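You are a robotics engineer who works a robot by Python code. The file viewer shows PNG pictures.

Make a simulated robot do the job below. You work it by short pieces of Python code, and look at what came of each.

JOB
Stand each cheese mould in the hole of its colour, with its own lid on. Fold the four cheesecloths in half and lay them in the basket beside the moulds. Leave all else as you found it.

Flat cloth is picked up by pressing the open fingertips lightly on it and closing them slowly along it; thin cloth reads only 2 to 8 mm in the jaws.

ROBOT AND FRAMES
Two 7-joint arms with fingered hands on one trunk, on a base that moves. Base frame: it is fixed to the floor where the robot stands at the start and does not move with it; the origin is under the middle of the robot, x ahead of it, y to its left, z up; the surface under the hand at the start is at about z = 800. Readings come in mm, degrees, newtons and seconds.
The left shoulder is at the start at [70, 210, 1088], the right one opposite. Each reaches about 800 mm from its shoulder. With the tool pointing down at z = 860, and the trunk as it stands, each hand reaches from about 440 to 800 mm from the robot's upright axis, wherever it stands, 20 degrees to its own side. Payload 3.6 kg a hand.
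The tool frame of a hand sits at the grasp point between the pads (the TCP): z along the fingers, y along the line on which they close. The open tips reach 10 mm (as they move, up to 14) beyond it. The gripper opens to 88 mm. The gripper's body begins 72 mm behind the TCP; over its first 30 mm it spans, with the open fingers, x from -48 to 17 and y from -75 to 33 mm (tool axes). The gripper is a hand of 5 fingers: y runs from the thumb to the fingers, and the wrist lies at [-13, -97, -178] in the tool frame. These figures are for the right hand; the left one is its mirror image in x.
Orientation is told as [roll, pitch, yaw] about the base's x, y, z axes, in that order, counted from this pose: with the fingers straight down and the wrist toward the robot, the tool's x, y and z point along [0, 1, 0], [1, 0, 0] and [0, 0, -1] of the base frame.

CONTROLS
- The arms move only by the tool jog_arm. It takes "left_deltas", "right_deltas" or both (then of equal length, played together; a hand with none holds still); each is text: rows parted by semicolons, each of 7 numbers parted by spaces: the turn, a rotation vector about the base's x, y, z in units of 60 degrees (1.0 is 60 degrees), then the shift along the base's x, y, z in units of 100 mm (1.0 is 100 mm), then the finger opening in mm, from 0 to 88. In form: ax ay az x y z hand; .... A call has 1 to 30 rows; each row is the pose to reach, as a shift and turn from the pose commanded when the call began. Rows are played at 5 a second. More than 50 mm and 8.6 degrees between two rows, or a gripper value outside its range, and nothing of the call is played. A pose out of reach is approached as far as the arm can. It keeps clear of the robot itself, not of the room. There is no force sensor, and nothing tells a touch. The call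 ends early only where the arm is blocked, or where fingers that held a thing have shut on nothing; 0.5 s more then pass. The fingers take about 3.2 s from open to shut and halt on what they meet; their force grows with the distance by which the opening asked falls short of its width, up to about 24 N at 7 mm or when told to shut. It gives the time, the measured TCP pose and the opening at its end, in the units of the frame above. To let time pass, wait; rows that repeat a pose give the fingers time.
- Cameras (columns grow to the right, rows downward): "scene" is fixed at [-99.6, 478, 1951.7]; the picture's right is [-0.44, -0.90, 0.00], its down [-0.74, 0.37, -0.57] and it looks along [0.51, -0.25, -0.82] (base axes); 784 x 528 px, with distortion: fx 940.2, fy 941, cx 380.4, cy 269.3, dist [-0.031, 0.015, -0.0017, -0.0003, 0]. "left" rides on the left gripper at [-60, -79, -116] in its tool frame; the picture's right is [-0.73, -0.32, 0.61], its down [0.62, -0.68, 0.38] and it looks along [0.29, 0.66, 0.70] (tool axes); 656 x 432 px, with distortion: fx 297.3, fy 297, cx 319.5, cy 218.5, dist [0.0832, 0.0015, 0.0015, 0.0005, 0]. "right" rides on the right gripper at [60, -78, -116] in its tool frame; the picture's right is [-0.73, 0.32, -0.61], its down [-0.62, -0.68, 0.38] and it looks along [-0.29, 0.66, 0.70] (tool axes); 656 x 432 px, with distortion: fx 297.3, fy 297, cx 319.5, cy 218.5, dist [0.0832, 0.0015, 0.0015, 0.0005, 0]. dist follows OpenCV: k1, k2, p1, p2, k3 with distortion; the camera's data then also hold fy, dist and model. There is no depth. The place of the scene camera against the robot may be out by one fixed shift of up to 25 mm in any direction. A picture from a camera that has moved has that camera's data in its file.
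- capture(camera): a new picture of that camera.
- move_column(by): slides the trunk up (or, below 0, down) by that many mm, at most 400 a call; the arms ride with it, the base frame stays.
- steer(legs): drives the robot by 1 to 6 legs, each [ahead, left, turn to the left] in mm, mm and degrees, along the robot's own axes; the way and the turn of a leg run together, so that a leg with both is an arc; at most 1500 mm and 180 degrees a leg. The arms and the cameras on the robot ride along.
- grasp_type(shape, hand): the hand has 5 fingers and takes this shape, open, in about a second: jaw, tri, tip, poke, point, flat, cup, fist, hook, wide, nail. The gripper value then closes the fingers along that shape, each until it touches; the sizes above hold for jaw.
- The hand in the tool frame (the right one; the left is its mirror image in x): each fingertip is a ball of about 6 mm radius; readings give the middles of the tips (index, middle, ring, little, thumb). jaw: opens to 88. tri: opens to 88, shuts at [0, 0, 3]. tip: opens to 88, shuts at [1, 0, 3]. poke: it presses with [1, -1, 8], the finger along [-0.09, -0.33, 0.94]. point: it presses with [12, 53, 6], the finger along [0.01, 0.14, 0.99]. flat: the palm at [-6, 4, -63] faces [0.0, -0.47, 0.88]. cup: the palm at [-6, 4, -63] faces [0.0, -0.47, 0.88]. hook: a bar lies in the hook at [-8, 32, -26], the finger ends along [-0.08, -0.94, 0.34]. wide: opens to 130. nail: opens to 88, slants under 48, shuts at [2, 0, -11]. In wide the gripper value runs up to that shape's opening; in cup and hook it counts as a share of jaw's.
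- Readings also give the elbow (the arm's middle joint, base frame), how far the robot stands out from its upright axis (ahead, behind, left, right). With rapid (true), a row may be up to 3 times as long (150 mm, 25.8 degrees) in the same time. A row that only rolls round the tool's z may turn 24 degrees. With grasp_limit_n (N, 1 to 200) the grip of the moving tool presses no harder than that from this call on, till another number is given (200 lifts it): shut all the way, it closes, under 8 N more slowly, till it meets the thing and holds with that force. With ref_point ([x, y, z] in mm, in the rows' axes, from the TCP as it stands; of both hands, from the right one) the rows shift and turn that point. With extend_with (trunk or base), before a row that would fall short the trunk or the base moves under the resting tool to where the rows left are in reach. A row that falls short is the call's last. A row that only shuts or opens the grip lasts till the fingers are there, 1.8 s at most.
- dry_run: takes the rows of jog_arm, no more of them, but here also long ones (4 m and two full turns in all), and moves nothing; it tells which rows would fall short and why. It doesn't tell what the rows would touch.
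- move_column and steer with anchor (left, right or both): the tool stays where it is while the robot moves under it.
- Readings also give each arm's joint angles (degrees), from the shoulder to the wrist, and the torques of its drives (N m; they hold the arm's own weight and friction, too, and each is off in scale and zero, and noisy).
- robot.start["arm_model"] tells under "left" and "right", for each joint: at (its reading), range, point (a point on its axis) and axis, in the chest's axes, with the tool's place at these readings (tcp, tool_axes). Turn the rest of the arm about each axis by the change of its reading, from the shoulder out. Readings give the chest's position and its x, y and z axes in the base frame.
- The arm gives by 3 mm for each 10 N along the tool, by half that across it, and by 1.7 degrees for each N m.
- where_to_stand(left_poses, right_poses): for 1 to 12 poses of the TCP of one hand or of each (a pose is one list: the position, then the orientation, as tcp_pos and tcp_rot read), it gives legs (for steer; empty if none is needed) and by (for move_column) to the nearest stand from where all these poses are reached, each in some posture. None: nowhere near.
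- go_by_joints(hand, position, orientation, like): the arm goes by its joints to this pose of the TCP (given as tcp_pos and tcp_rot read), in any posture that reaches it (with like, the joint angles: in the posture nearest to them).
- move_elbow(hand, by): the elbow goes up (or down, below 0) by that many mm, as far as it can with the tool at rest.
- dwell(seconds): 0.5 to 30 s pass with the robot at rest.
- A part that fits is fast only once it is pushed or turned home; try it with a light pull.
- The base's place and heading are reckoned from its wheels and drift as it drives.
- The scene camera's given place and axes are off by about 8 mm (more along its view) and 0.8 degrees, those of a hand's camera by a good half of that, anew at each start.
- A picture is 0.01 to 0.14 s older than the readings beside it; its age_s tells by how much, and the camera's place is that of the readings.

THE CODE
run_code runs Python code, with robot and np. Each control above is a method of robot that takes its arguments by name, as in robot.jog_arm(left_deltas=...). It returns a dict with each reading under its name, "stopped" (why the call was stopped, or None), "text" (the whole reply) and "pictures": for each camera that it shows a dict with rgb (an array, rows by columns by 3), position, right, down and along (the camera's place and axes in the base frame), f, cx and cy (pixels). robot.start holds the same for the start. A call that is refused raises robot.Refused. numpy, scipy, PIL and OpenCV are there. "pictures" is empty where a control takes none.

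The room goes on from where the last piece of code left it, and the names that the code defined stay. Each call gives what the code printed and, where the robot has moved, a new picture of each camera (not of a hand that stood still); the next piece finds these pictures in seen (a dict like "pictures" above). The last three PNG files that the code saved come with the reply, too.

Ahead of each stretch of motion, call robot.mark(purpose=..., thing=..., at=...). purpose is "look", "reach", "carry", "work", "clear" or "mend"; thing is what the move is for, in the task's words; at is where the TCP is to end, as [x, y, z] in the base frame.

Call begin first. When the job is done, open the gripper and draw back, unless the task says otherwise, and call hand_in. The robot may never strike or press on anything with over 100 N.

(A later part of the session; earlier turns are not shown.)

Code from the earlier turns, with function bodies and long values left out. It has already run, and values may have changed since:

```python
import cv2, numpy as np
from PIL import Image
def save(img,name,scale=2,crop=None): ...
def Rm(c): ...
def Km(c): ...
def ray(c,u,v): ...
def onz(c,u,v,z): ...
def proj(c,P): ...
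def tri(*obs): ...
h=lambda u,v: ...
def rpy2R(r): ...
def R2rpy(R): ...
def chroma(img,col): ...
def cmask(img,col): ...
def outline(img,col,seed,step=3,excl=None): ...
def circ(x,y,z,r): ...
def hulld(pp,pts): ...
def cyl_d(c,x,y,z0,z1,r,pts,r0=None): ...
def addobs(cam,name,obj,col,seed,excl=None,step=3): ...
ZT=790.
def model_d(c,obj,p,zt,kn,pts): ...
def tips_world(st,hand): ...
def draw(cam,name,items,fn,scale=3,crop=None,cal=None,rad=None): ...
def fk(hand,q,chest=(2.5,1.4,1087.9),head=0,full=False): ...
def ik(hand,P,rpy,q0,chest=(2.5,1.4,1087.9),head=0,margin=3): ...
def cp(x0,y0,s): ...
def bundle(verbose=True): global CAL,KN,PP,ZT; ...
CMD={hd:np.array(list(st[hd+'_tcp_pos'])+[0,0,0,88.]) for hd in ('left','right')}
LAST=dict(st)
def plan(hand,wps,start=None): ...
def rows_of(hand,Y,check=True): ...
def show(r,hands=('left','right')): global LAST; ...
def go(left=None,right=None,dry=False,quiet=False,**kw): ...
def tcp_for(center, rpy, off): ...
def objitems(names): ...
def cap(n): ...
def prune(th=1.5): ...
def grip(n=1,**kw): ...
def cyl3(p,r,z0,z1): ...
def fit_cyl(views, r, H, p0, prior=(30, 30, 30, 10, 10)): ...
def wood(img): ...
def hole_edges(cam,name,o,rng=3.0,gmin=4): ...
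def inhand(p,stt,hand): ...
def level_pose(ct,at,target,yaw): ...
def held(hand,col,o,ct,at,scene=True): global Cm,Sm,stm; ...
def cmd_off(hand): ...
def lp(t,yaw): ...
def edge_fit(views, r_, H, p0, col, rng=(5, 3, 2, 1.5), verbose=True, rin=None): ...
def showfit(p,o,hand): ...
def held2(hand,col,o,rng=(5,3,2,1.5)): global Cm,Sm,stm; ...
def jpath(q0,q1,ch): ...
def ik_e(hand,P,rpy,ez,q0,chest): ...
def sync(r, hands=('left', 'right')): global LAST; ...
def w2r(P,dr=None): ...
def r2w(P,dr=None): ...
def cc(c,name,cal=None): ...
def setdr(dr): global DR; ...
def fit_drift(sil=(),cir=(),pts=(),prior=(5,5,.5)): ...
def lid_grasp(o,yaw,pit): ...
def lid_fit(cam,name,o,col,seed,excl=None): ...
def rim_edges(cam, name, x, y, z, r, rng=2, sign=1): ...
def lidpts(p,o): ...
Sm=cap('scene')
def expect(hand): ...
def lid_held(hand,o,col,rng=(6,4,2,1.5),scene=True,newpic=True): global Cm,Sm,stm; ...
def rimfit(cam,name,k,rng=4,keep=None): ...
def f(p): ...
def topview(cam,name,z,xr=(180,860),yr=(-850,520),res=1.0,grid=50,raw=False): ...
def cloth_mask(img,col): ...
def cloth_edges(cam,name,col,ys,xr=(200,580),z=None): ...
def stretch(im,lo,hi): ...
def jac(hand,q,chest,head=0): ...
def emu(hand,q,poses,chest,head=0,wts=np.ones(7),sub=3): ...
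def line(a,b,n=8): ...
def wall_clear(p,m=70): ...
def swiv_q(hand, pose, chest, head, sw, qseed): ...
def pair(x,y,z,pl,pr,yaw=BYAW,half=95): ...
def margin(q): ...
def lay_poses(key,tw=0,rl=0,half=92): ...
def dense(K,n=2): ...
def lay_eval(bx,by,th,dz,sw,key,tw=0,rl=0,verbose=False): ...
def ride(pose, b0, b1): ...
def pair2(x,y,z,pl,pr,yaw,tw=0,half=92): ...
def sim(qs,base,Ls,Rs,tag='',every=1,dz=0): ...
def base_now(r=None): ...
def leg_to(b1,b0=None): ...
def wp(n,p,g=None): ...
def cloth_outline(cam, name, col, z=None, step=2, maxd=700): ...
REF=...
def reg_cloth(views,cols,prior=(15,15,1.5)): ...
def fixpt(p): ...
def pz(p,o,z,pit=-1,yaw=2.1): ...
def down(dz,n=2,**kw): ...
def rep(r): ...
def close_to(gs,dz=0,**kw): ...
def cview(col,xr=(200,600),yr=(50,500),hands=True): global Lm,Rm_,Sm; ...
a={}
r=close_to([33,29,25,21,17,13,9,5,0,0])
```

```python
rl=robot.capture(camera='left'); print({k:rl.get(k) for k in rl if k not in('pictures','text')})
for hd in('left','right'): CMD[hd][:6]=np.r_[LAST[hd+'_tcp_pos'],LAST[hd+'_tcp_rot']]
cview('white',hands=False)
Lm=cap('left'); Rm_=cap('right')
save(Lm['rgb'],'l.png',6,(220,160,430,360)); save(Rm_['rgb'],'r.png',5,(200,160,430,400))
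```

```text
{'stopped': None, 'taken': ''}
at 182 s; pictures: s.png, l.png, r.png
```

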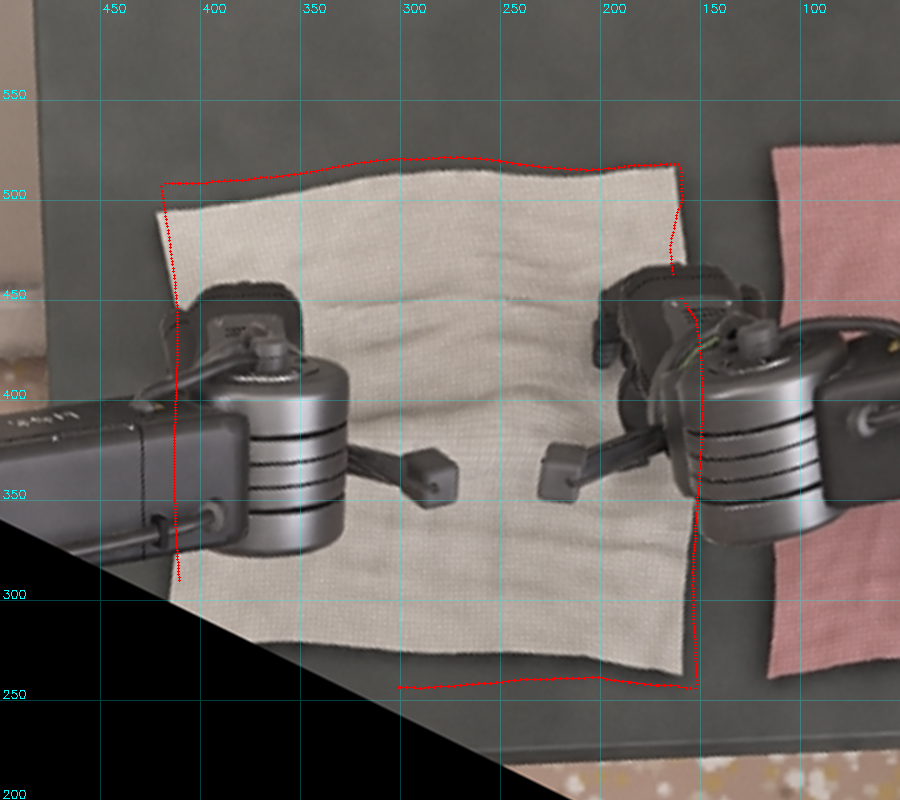

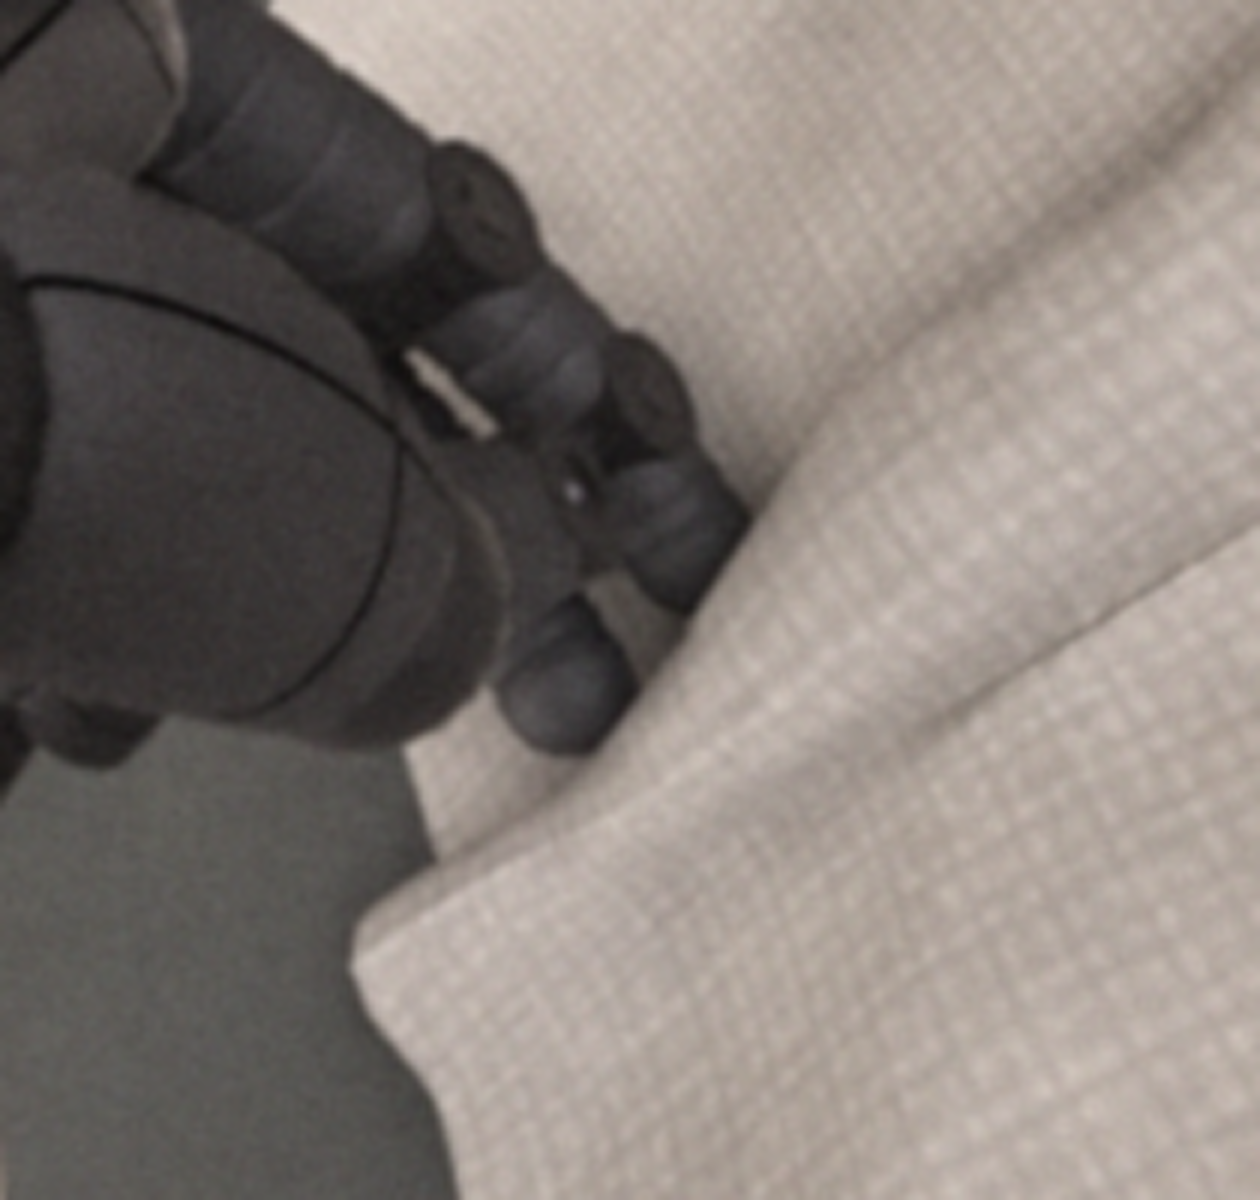

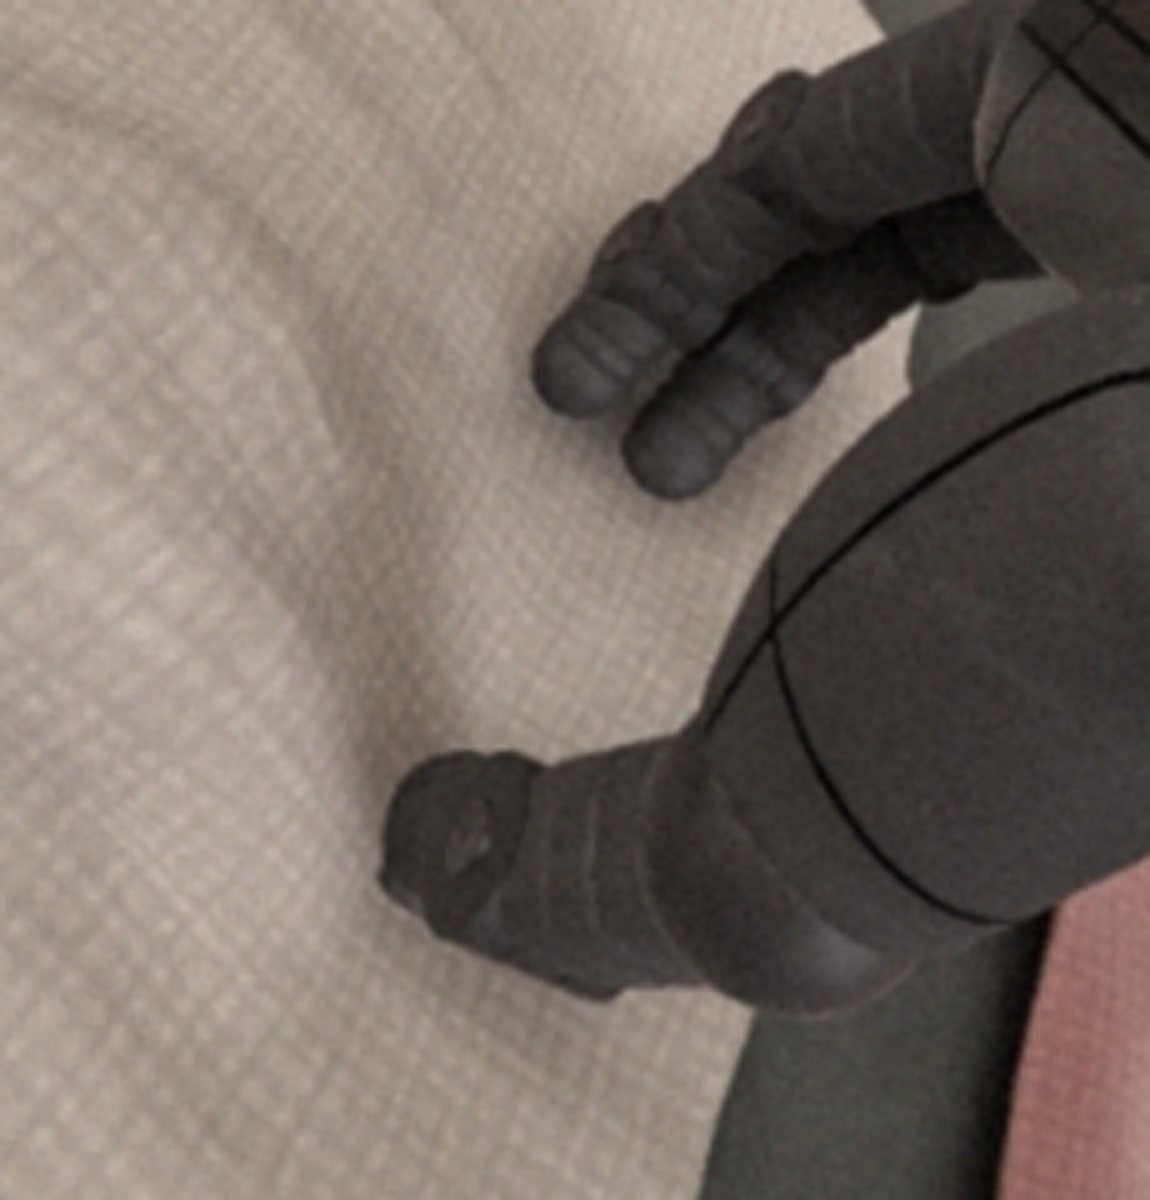

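```python
robot.mark(purpose='mend',thing='white cheesecloth',at=[396.,191.,811.])
CMD['right'][6]=37; CMD['left'][6]=0
r=grip(right=0,grasp_limit_n=7); rep(r); print(r['right_fingertips'])
cview('white',hands=False); Rm_=cap('right'); save(Rm_['rgb'],'r.png',5,(200,160,430,400))
```

```text
t 182.5 stopped: None base [-85.6, 191.7, -4.2] chest [-83.9, 191.1, 1087.0]
  right [395.4, 191.4, 810.6] [-0.2, 0.8, 2.3] w 37.7 cmd [395.8 191.2 810.8  -0.2   0.8   2.4   0. ] q [101.1, 10.9, -119.5, 108.1, 51.9, -65.4, 106.2] tq [13.1, -0.86, 4.77, -1.14, -0.58, -0.17, -0.02] elbow [268.0, -80.0, 1132.0]
left [387.9, 374.7, 808.0] [-0.3, 1.0, 2.2] w 0.0 off [ 0.2  0.1 -0.2  0.   0.   0. ] dtq [-0.13  0.56 -0.09 -0.12  0.2  -0.15 -0.01] tips [[387.2, 369.1, 807.3], [380.1, 382.8, 811.4], [398.0, 374.8, 811.7]]
right [395.4, 191.4, 810.6] [-0.2, 0.8, 2.3] w 37.7 off [ 0.4 -0.2  0.2  0.   0.   0.1] dtq [ 0.24 -0.54 -0.33  0.03  0.06  0.02 -0.08] tips [[419.3, 199.1, 806.8], [420.1, 185.0, 807.4], [370.1, 190.5, 807.8]]
[[6.7, 24.2, 3.4], [-7.4, 24.5, 2.9], [-20.5, -6.1, -47.1], [-30.1, -6.4, -52.1], [0.1, -25.3, 3.2]]
at 183 s; pictures: scene, s.png, r.png
```

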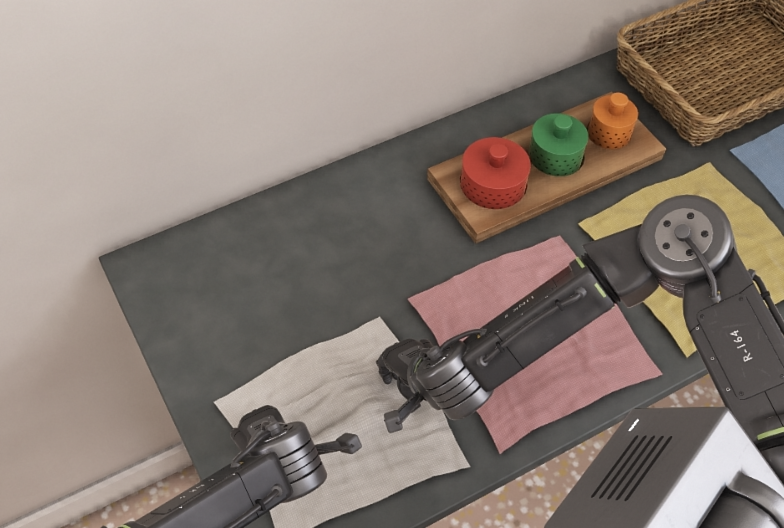

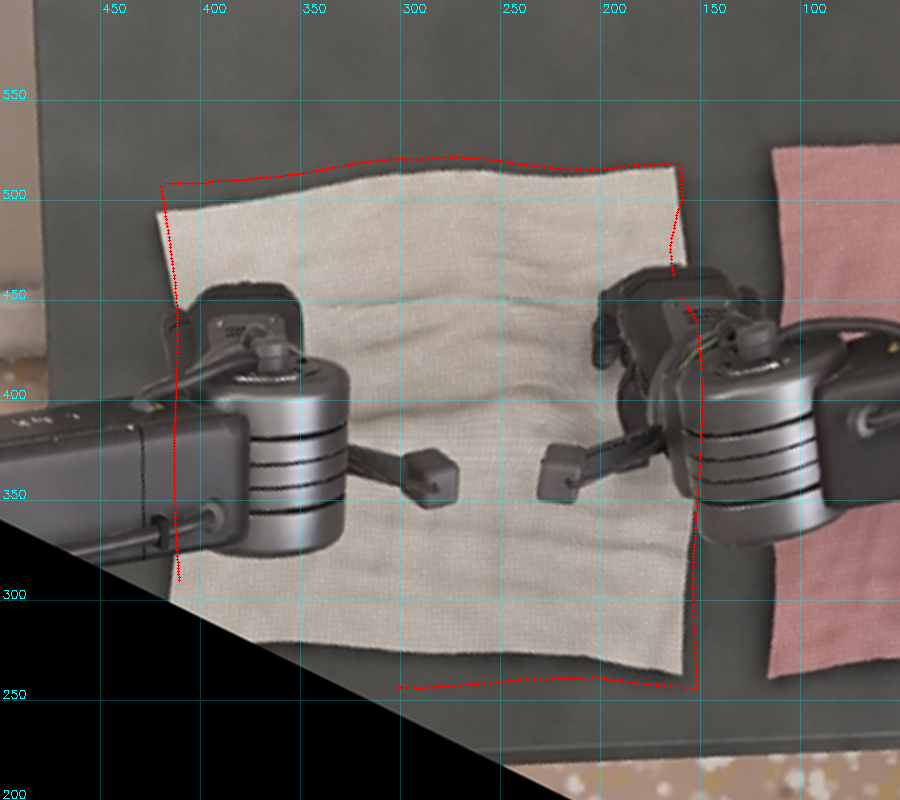

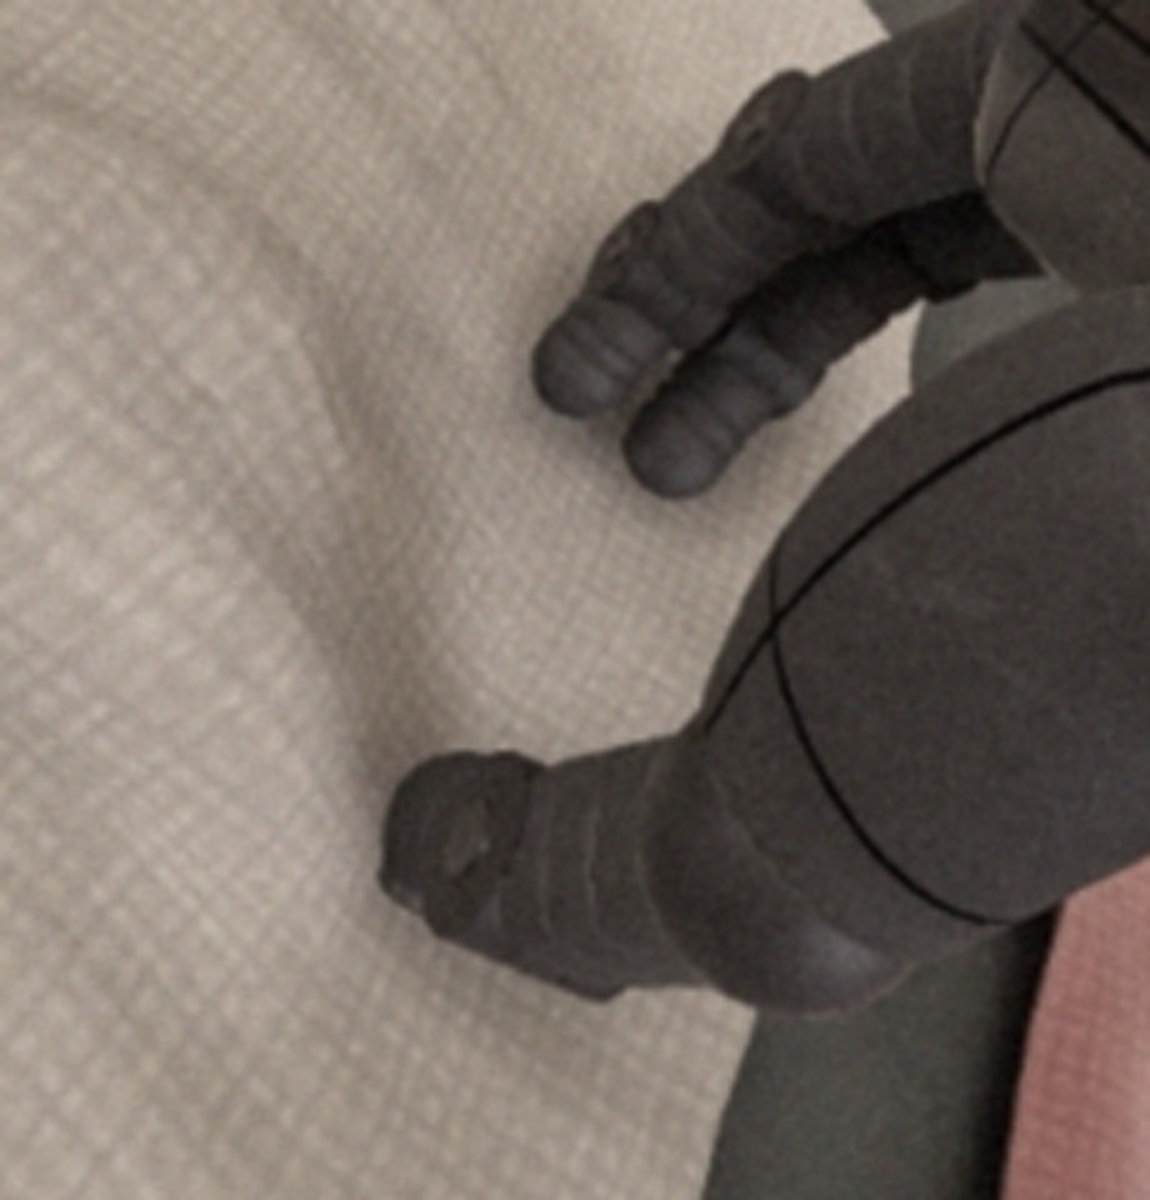

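```python
r=grip(right=44,quiet=True); rep(r); print(r['clock'],r['right_fingertips'])
r=grip(right=0,grasp_limit_n=7); rep(r); print(r['right_fingertips'])
cview('white',hands=False); Rm_=cap('right'); save(Rm_['rgb'],'r.png',5,(200,160,430,400))
```

```text
left [387.9, 374.7, 808.0] [-0.3, 1.0, 2.3] w 0.0 off [ 0.2  0.1 -0.2  0.   0.  -0.1] dtq [ 0.25  0.17 -0.24  0.04  0.19 -0.21  0.  ] tips [[387.2, 369.1, 807.3], [380.1, 382.8, 811.4], [398.0, 374.8, 811.7]]
right [395.3, 191.6, 810.5] [-0.2, 0.8, 2.4] w 43.2 off [ 0.5 -0.4  0.3  0.   0.   0. ] dtq [ 0.51  0.29 -0.85  0.    0.   -0.06 -0.17] tips [[423.7, 199.6, 806.8], [423.2, 186.2, 806.8], [367.7, 190.5, 807.8]]
183.2 [[6.8, 28.8, 3.3], [-6.6, 27.7, 3.3], [-20.5, -6.1, -47.1], [-30.1, -6.4, -52.1], [0.1, -27.6, 3.1]]
t 186.0 stopped: None base [-85.6, 191.8, -4.2] chest [-83.9, 191.1, 1087.0]
  right [395.3, 191.5, 810.3] [-0.2, 0.8, 2.4] w 0.0 cmd [395.8 191.2 810.8  -0.2   0.8   2.4   0. ] q [101.1, 10.9, -119.5, 108.1, 51.9, -65.3, 106.1] tq [13.7, 0.07, 4.81, -0.28, -0.7, -0.19, -0.03] elbow [268.0, -80.0, 1132.0]
left [387.9, 374.7, 808.0] [-0.3, 1.0, 2.3] w 0.0 off [ 0.2  0.1 -0.2  0.   0.  -0.1] dtq [-0.22  0.73 -0.24  0.    0.22 -0.18  0.01] tips [[387.2, 369.1, 807.3], [380.1, 382.8, 811.4], [398.0, 374.8, 811.7]]
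right [395.3, 191.5, 810.3] [-0.2, 0.8, 2.4] w 0.0 off [ 0.5 -0.3  0.5  0.   0.   0. ] dtq [ 0.84  0.39 -0.29  0.89 -0.06  0.   -0.09] tips [[396.9, 201.1, 807.1], [398.5, 184.1, 806.7], [393.9, 190.9, 807.4]]
[[9.5, 2.0, 3.1], [-7.5, 2.9, 3.6], [-20.0, -6.4, -50.7], [-29.7, -7.6, -56.3], [-0.5, -1.4, 2.9]]
at 186 s; pictures: scene, right, s.png, r.png
```

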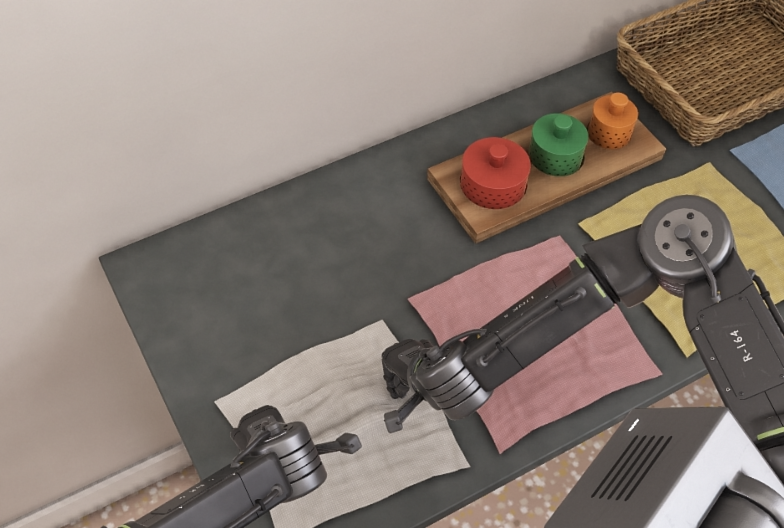

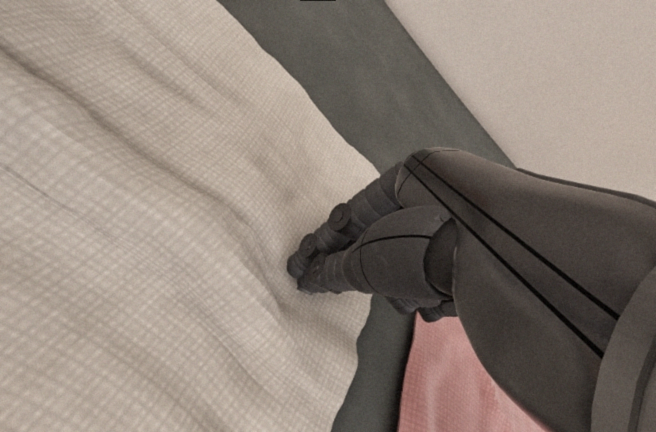

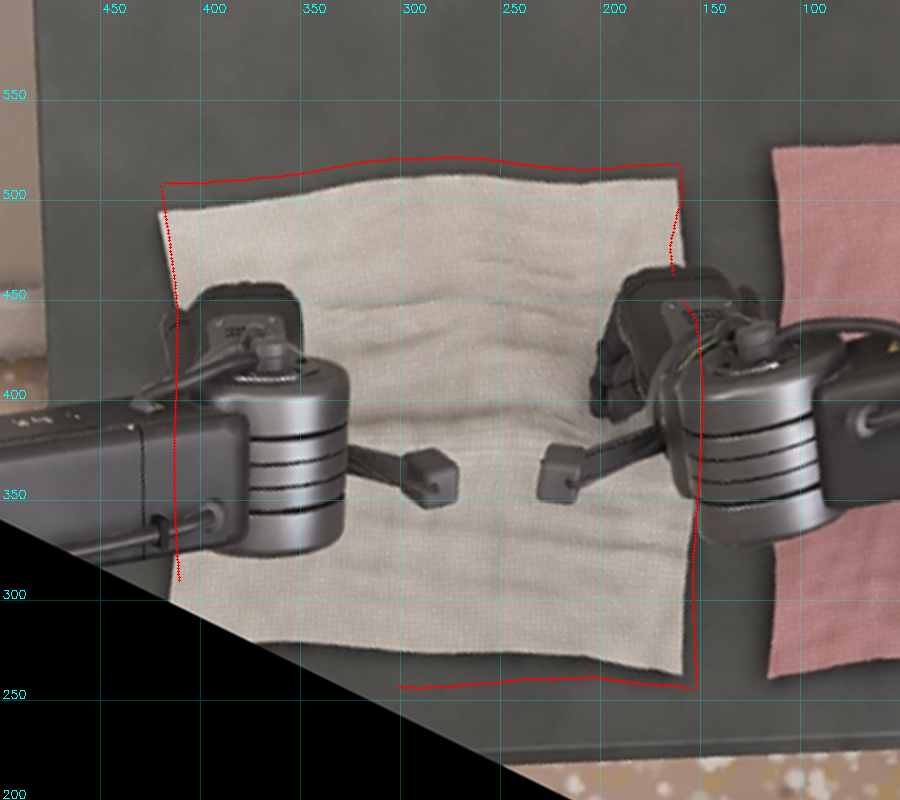

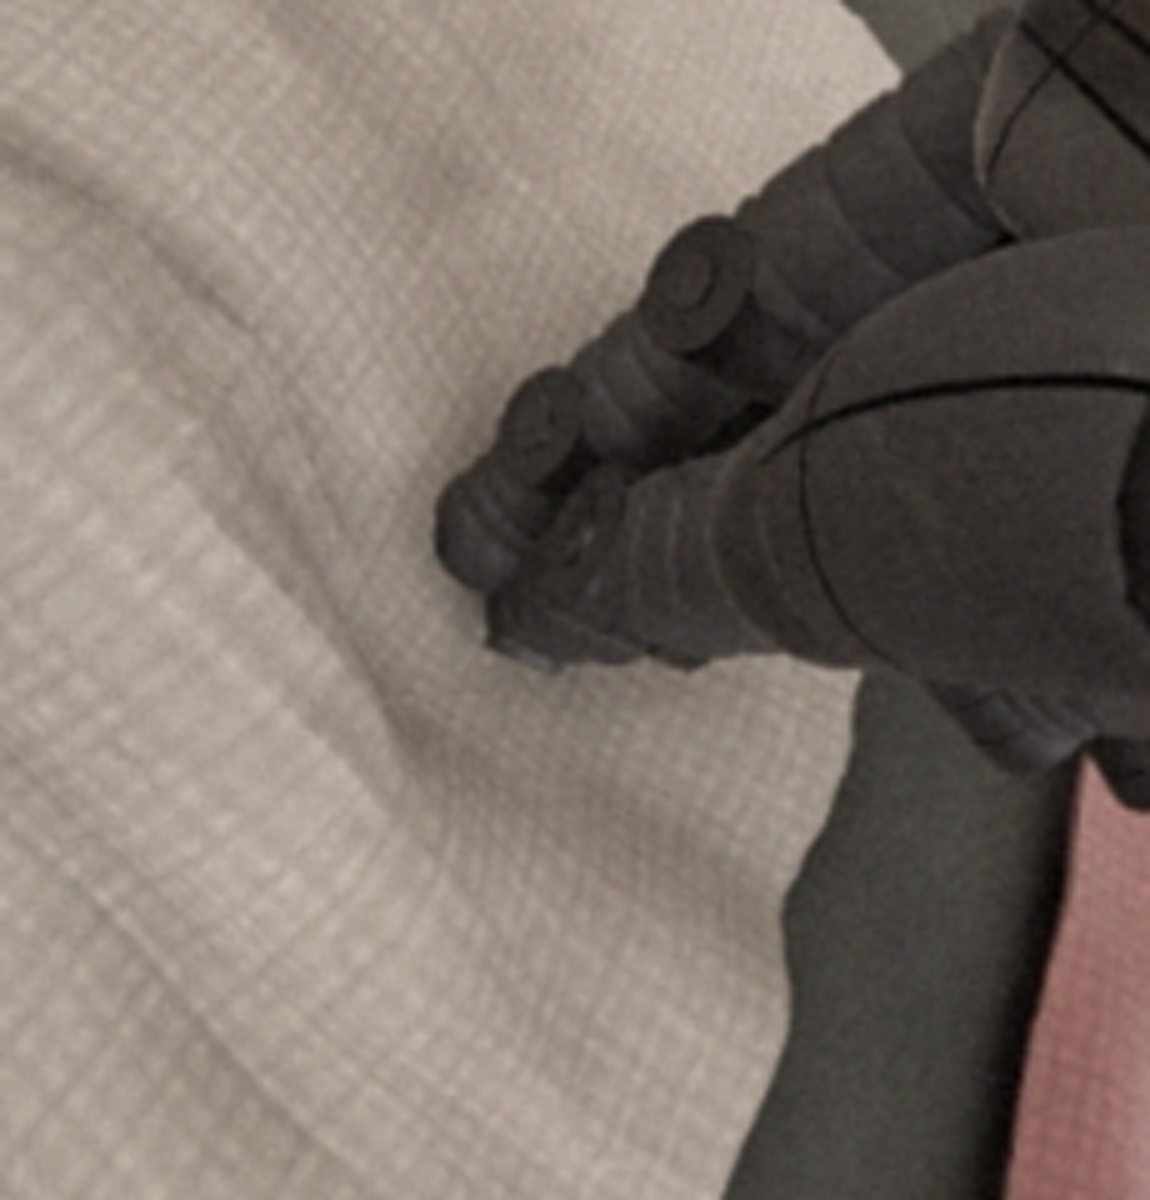

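```python
Lm=cap('left')
def sideview(cam,name,y,xr=(280,480),zr=(785,850),res=.2):
    xs=np.arange(xr[0],xr[1],res); zs=np.arange(zr[1],zr[0],-res); Z,X=np.meshgrid(zs,xs,indexing='ij'); c=cc(cam,name)
    q=proj(c,np.stack([X.ravel(),np.full(X.size,y),Z.ravel()],1)); im=cv2.remap(cam['rgb'],q[:,0].reshape(X.shape).astype(np.float32),q[:,1].reshape(X.shape).astype(np.float32),cv2.INTER_CUBIC); ov=im.copy()
    for x in range(xr[0],xr[1],20): cv2.line(ov,(int((x-xr[0])/res),0),(int((x-xr[0])/res),999),(0,255,255),1); cv2.putText(im,str(x),(int((x-xr[0])/res)+2,12),0,.4,(0,255,255),1)
    for z in range(790,zr[1],10): cv2.line(ov,(0,int((zr[1]-z)/res)),(2999,int((zr[1]-z)/res)),(0,255,255),1); cv2.putText(im,str(z),(2,int((zr[1]-z)/res)-2),0,.4,(0,255,255),1)
    return cv2.addWeighted(im,.75,ov,.25,0)
Image.fromarray(np.vstack([sideview(Lm,'left',413),sideview(Rm_,'right',151)])).save('l.png')
def enh(im):
    g=cv2.cvtColor(im,cv2.COLOR_RGB2GRAY).astype(float); return np.clip((g-110)*3,0,255).astype(np.uint8)
Image.fromarray(np.hstack([topview(Lm,'left',ZT+1.5,(280,540),(220,440),.3),topview(Rm_,'right',ZT+1.5,(280,540),(120,340),.3)])).save('r.png')
Image.fromarray(cv2.resize(enh(Sm['rgb'][300:528,200:490]),None,fx=4,fy=4,interpolation=cv2.INTER_CUBIC)).save('s.png')
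```

```text
at 186 s; pictures: l.png, r.png, s.png
```

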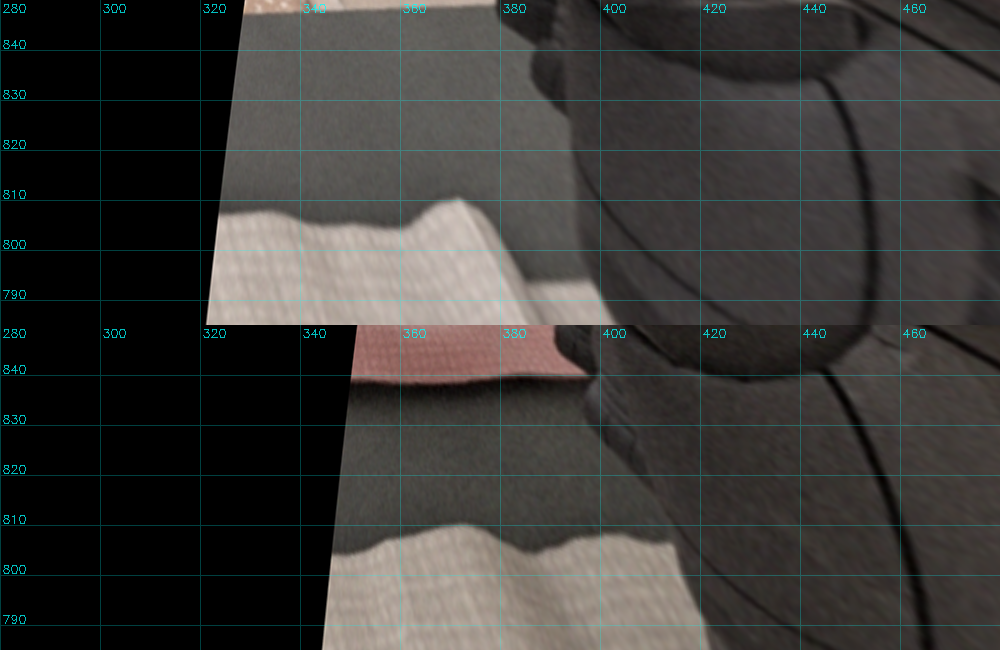

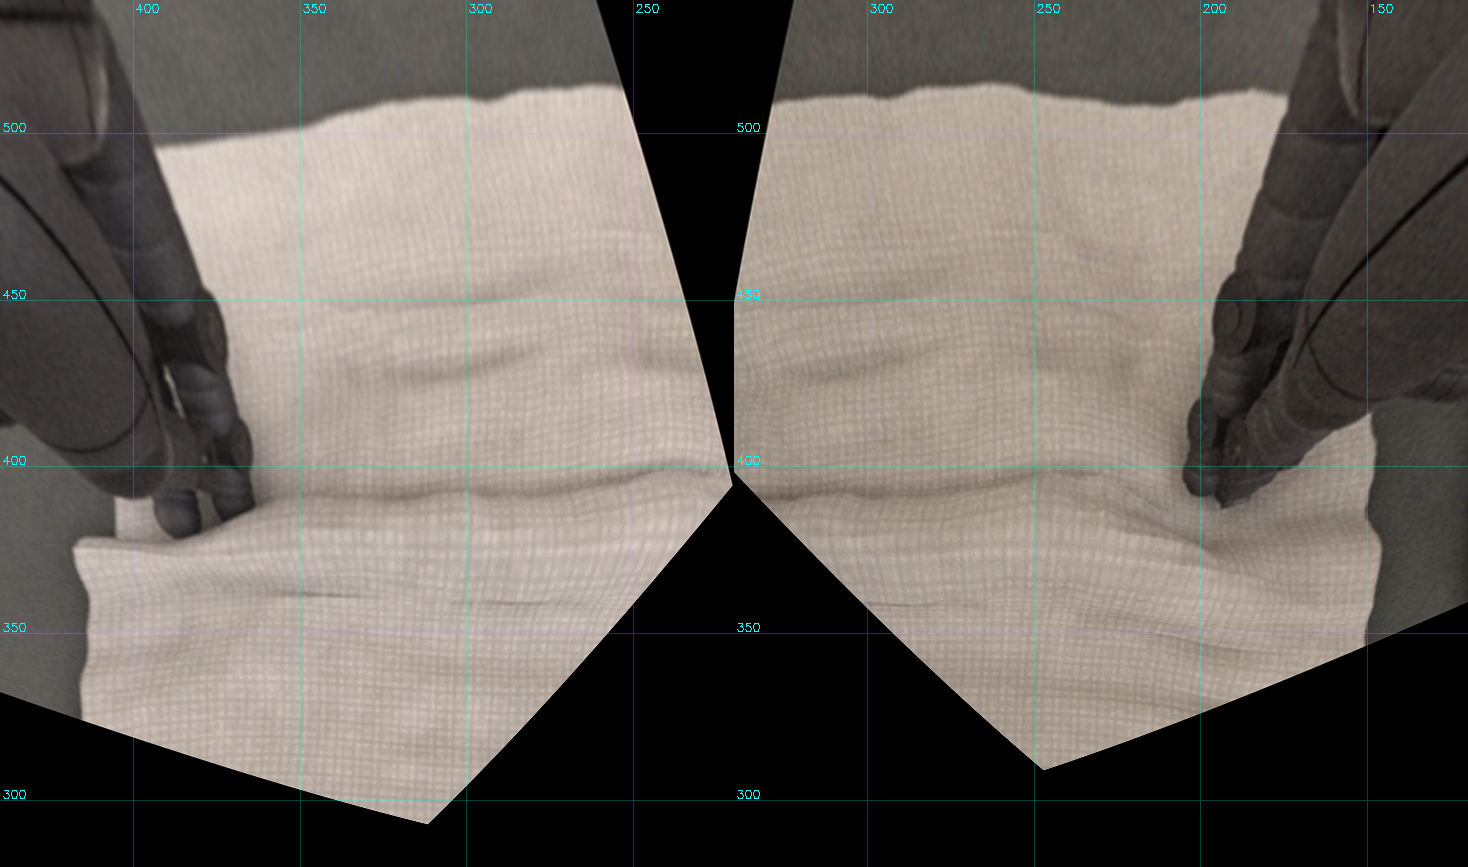

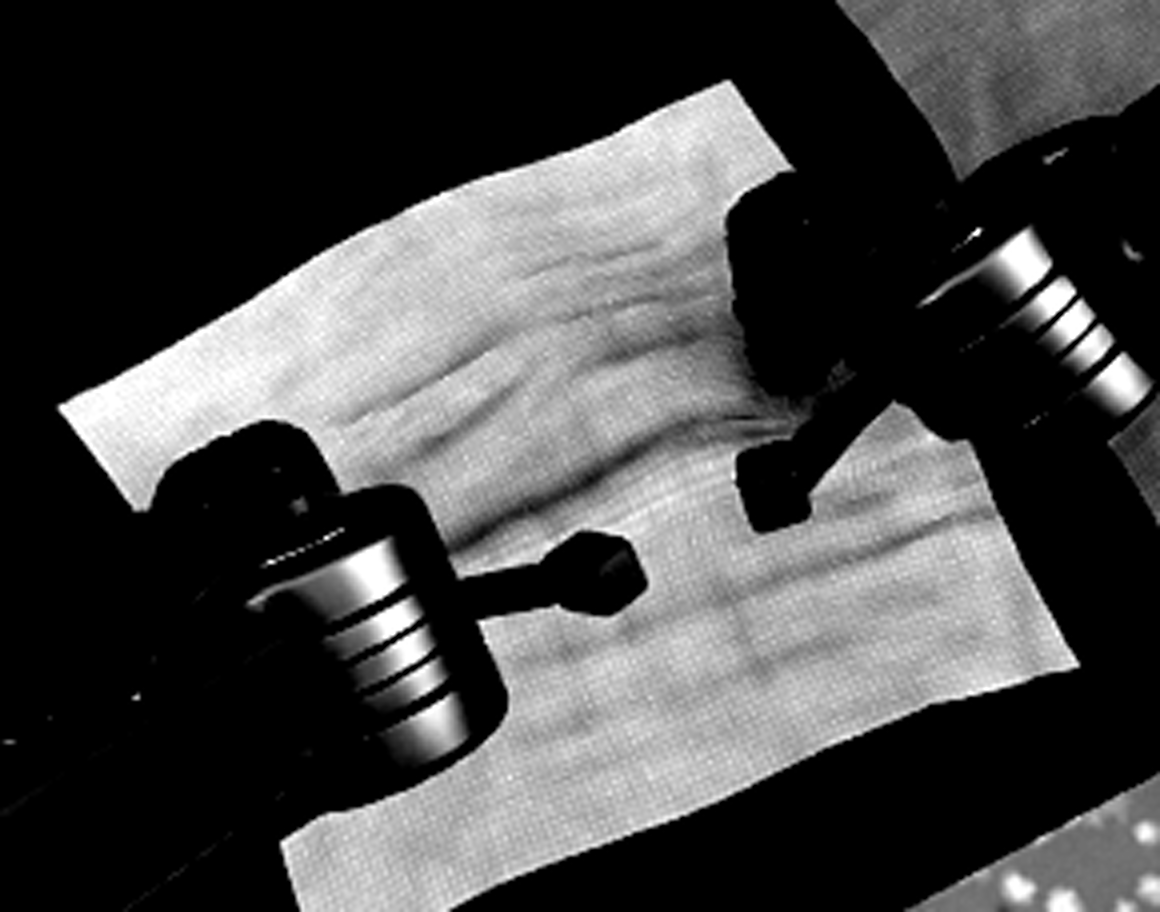

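```python
robot.mark(purpose='mend',thing='white cheesecloth',at=[373.,375.,810.])
Pl,Pr=CMD['left'][:3].copy(),CMD['right'][:3].copy()
tl=np.array([373.5,374.6]); tr=np.array([386.5,190.5]); o2=np.array([1.6,-.4])
r=go(left=[(3,Pl+[-1,0,16],None,0),(8,np.r_[tl+o2,824],[.3,-.2,2.2],42),(4,np.r_[tl+o2,811],None,42)],
     right=[(3,Pr+[-1,0,13],None,12),(8,np.r_[tr+o2,824],[0,-.3,2.3],42),(4,np.r_[tr+o2,811],None,42)],quiet=True,grasp_limit_n=10)
tq0={hd:np.array(LAST[hd+'_joint torques']) for hd in('left','right')}; rep(r); print(r['clock'])
r=down(3.5); print(r['clock'],r['left_fingertips'],r['right_fingertips'])
cview('white')
```

```text
left [375.1, 374.7, 810.7] [0.2, 0.1, 2.3] w 41.5 off [ 0.  -0.5  0.3  0.1 -0.3 -0.1] dtq [0. 0. 0. 0. 0. 0. 0.] tips [[402.4, 368.7, 806.5], [401.9, 384.1, 807.6], [347.1, 373.1, 808.7]]
right [387.6, 190.9, 810.5] [0.1, -0.4, 2.4] w 41.1 off [ 0.5 -0.8  0.5 -0.1  0.1 -0.1] dtq [0. 0. 0. 0. 0. 0. 0.] tips [[414.1, 199.8, 806.9], [415.0, 185.2, 807.7], [360.6, 189.9, 807.3]]
189.4
left [375.1, 374.3, 810.1] [0.1, -0.3, 2.3] w 41.8 off [ 0.  -0.1 -2.6  0.2  0.1 -0.1] dtq [-2.25 -0.48 -1.56 -0.06  0.59  0.16 -0.03] tips [[402.9, 368.8, 806.8], [402.0, 383.7, 807.2], [347.2, 372.7, 808.0]]
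right [387.8, 190.6, 809.9] [0.1, -0.4, 2.4] w 41.5 off [ 0.3 -0.5 -2.4 -0.1  0.1 -0.1] dtq [-2.48  0.27 -1.5   0.22  0.6  -0.03 -0.14] tips [[414.3, 199.5, 806.3], [415.2, 184.9, 807.1], [359.3, 190.4, 807.1]]
190.3 [[-6.6, 27.5, 3.4], [8.3, 27.2, 3.1], [20.0, -6.3, -46.0], [28.8, -6.2, -51.5], [-0.5, -28.0, 2.0]] [[7.8, 26.8, 3.8], [-6.8, 27.1, 3.0], [-20.9, -5.7, -46.0], [-31.0, -6.6, -51.6], [1.0, -28.5, 2.6]]
at 190 s; pictures: scene, right, left, s.png, l.png, r.png
```

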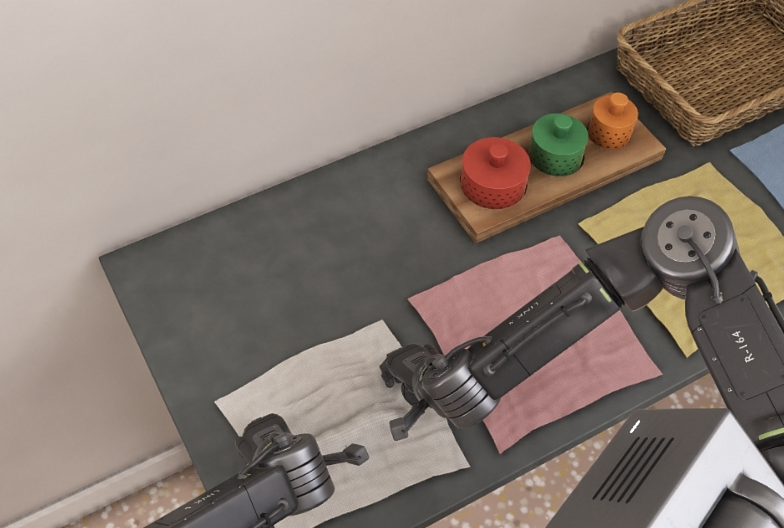

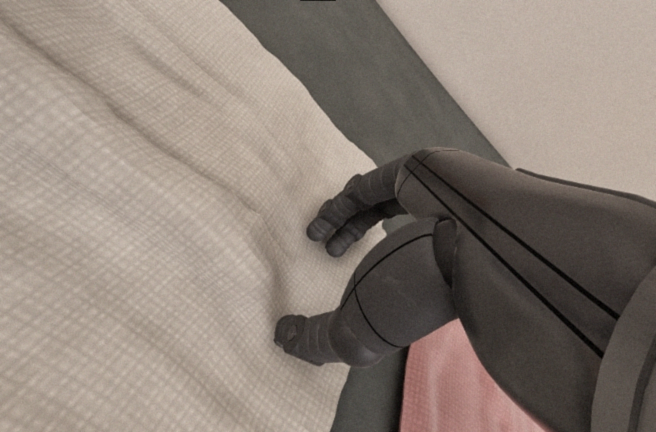

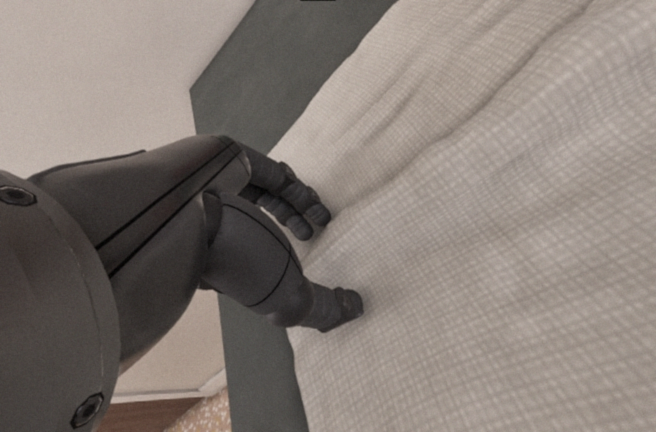

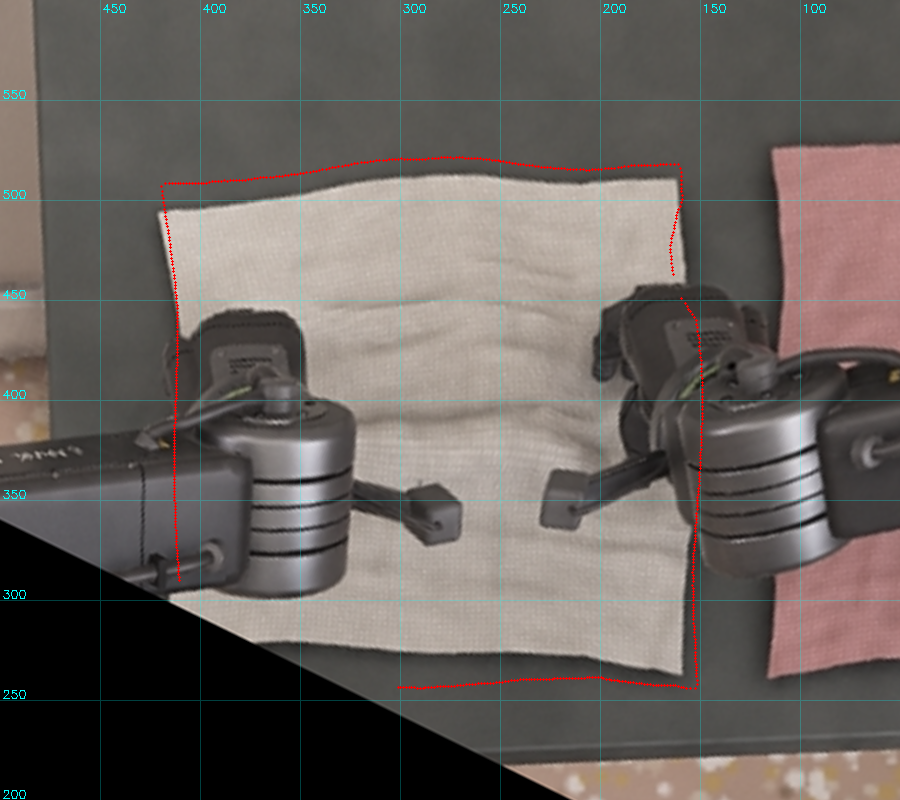

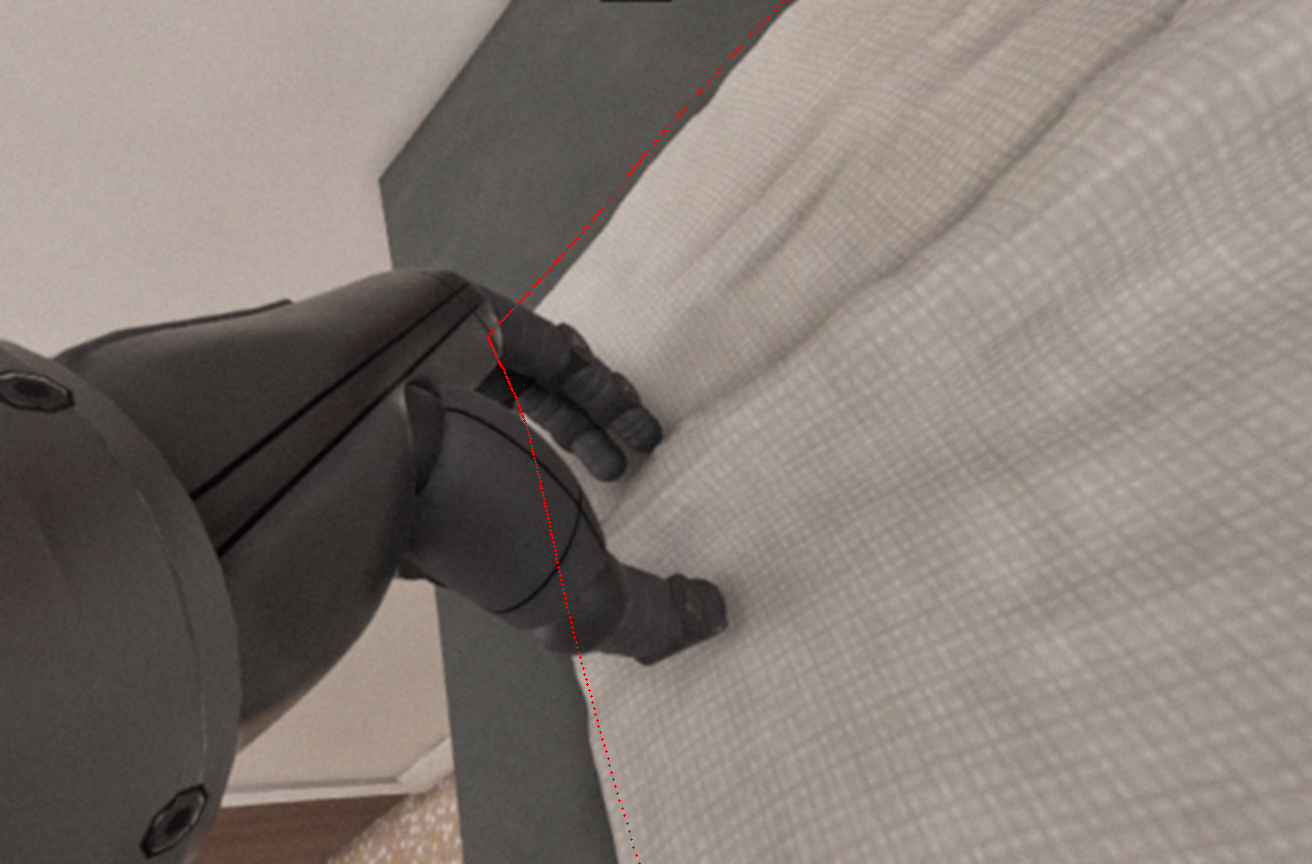

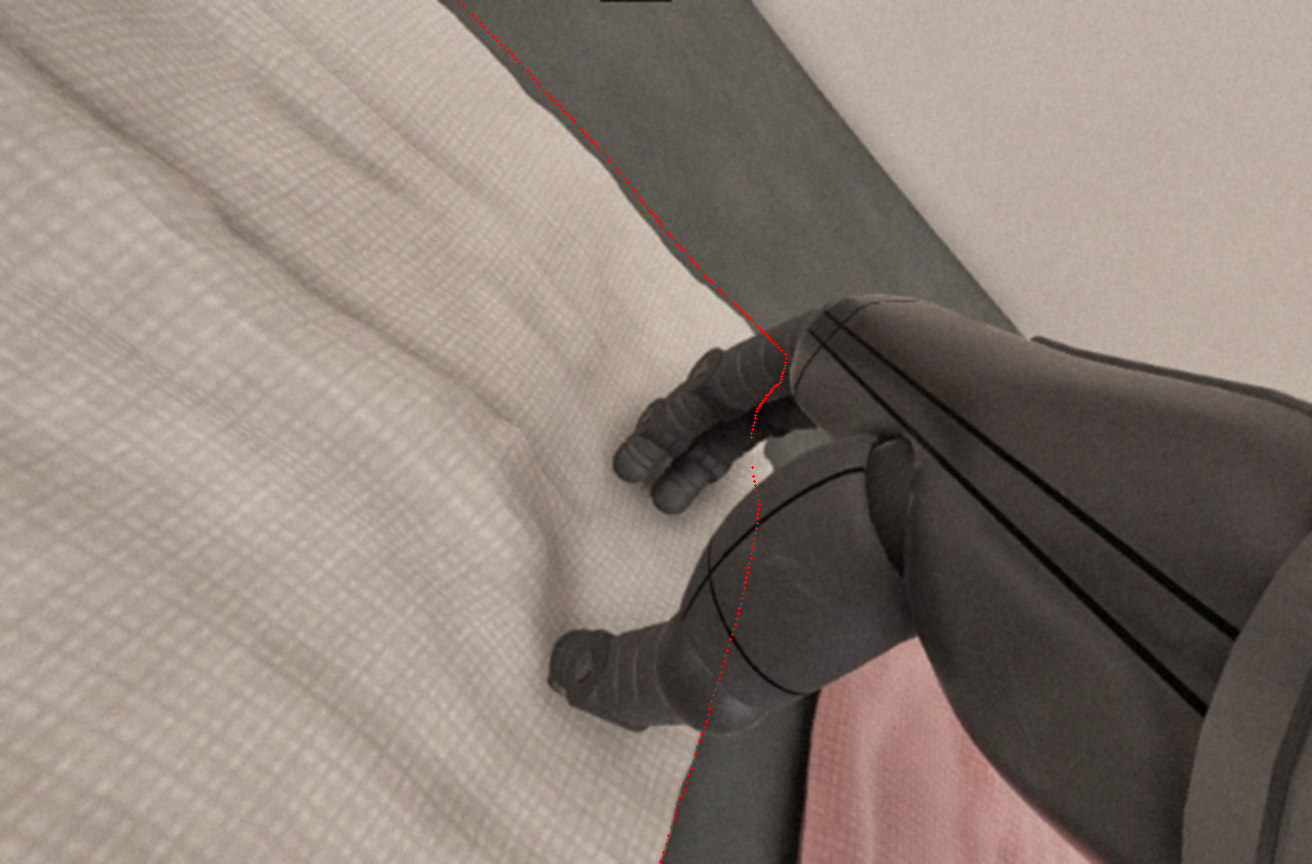

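```python
import inspect
cview('white')
print(LAST['text'])
```

```text
clock: 190.3
left_tcp_pos: [375.1, 374.3, 810.1]
left_tcp_rot: [0.1, -0.3, 2.3]
left_width: 41.8
left_shape: tri
left_fingertips: [[-6.6, 27.5, 3.4], [8.3, 27.2, 3.1], [20.0, -6.3, -46.0], [28.8, -6.2, -51.5], [-0.5, -28.0, 2.0]]
left_joint angles: [91.2, 62.9, -113.4, 132.5, 35.5, -69.8, 91.0]
left_joint torques: [5.46, -1.69, 3.08, -0.22, 0.15, 0.29, 0.06]
left_elbow: [181.0, 643.0, 1079.0]
right_tcp_pos: [387.8, 190.6, 809.9]
right_tcp_rot: [0.1, -0.4, 2.4]
right_width: 41.5
right_shape: tri
right_fingertips: [[7.8, 26.8, 3.8], [-6.8, 27.1, 3.0], [-20.9, -5.7, -46.0], [-31.0, -6.6, -51.6], [1.0, -28.5, 2.6]]
right_joint angles: [100.3, 11.6, -119.3, 110.3, 49.1, -67.0, 108.3]
right_joint torques: [10.17, -0.31, 3.23, -0.7, -0.13, -0.24, -0.14]
right_elbow: [267.0, -83.0, 1128.0]
left joints allow a turn about the tool's z of: [50.0, -90.0]
right joints allow a turn about the tool's z of: [80.0, -60.0]
trunk travel left (down, up): [-623.0, 317.0]
robot x, y, heading: [-85.6, 191.8, -4.2]
stands out: [530.0, 270.0, 540.0, 310.0]
chest position: [-85.3, 191.3, 1087.2]
chest axes: [[0.9974, -0.0726, -0.0013], [0.0726, 0.9974, -0.0009], [0.0013, 0.0008, 1.0]]
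at 190 s; pictures: s.png, l.png, r.png
```

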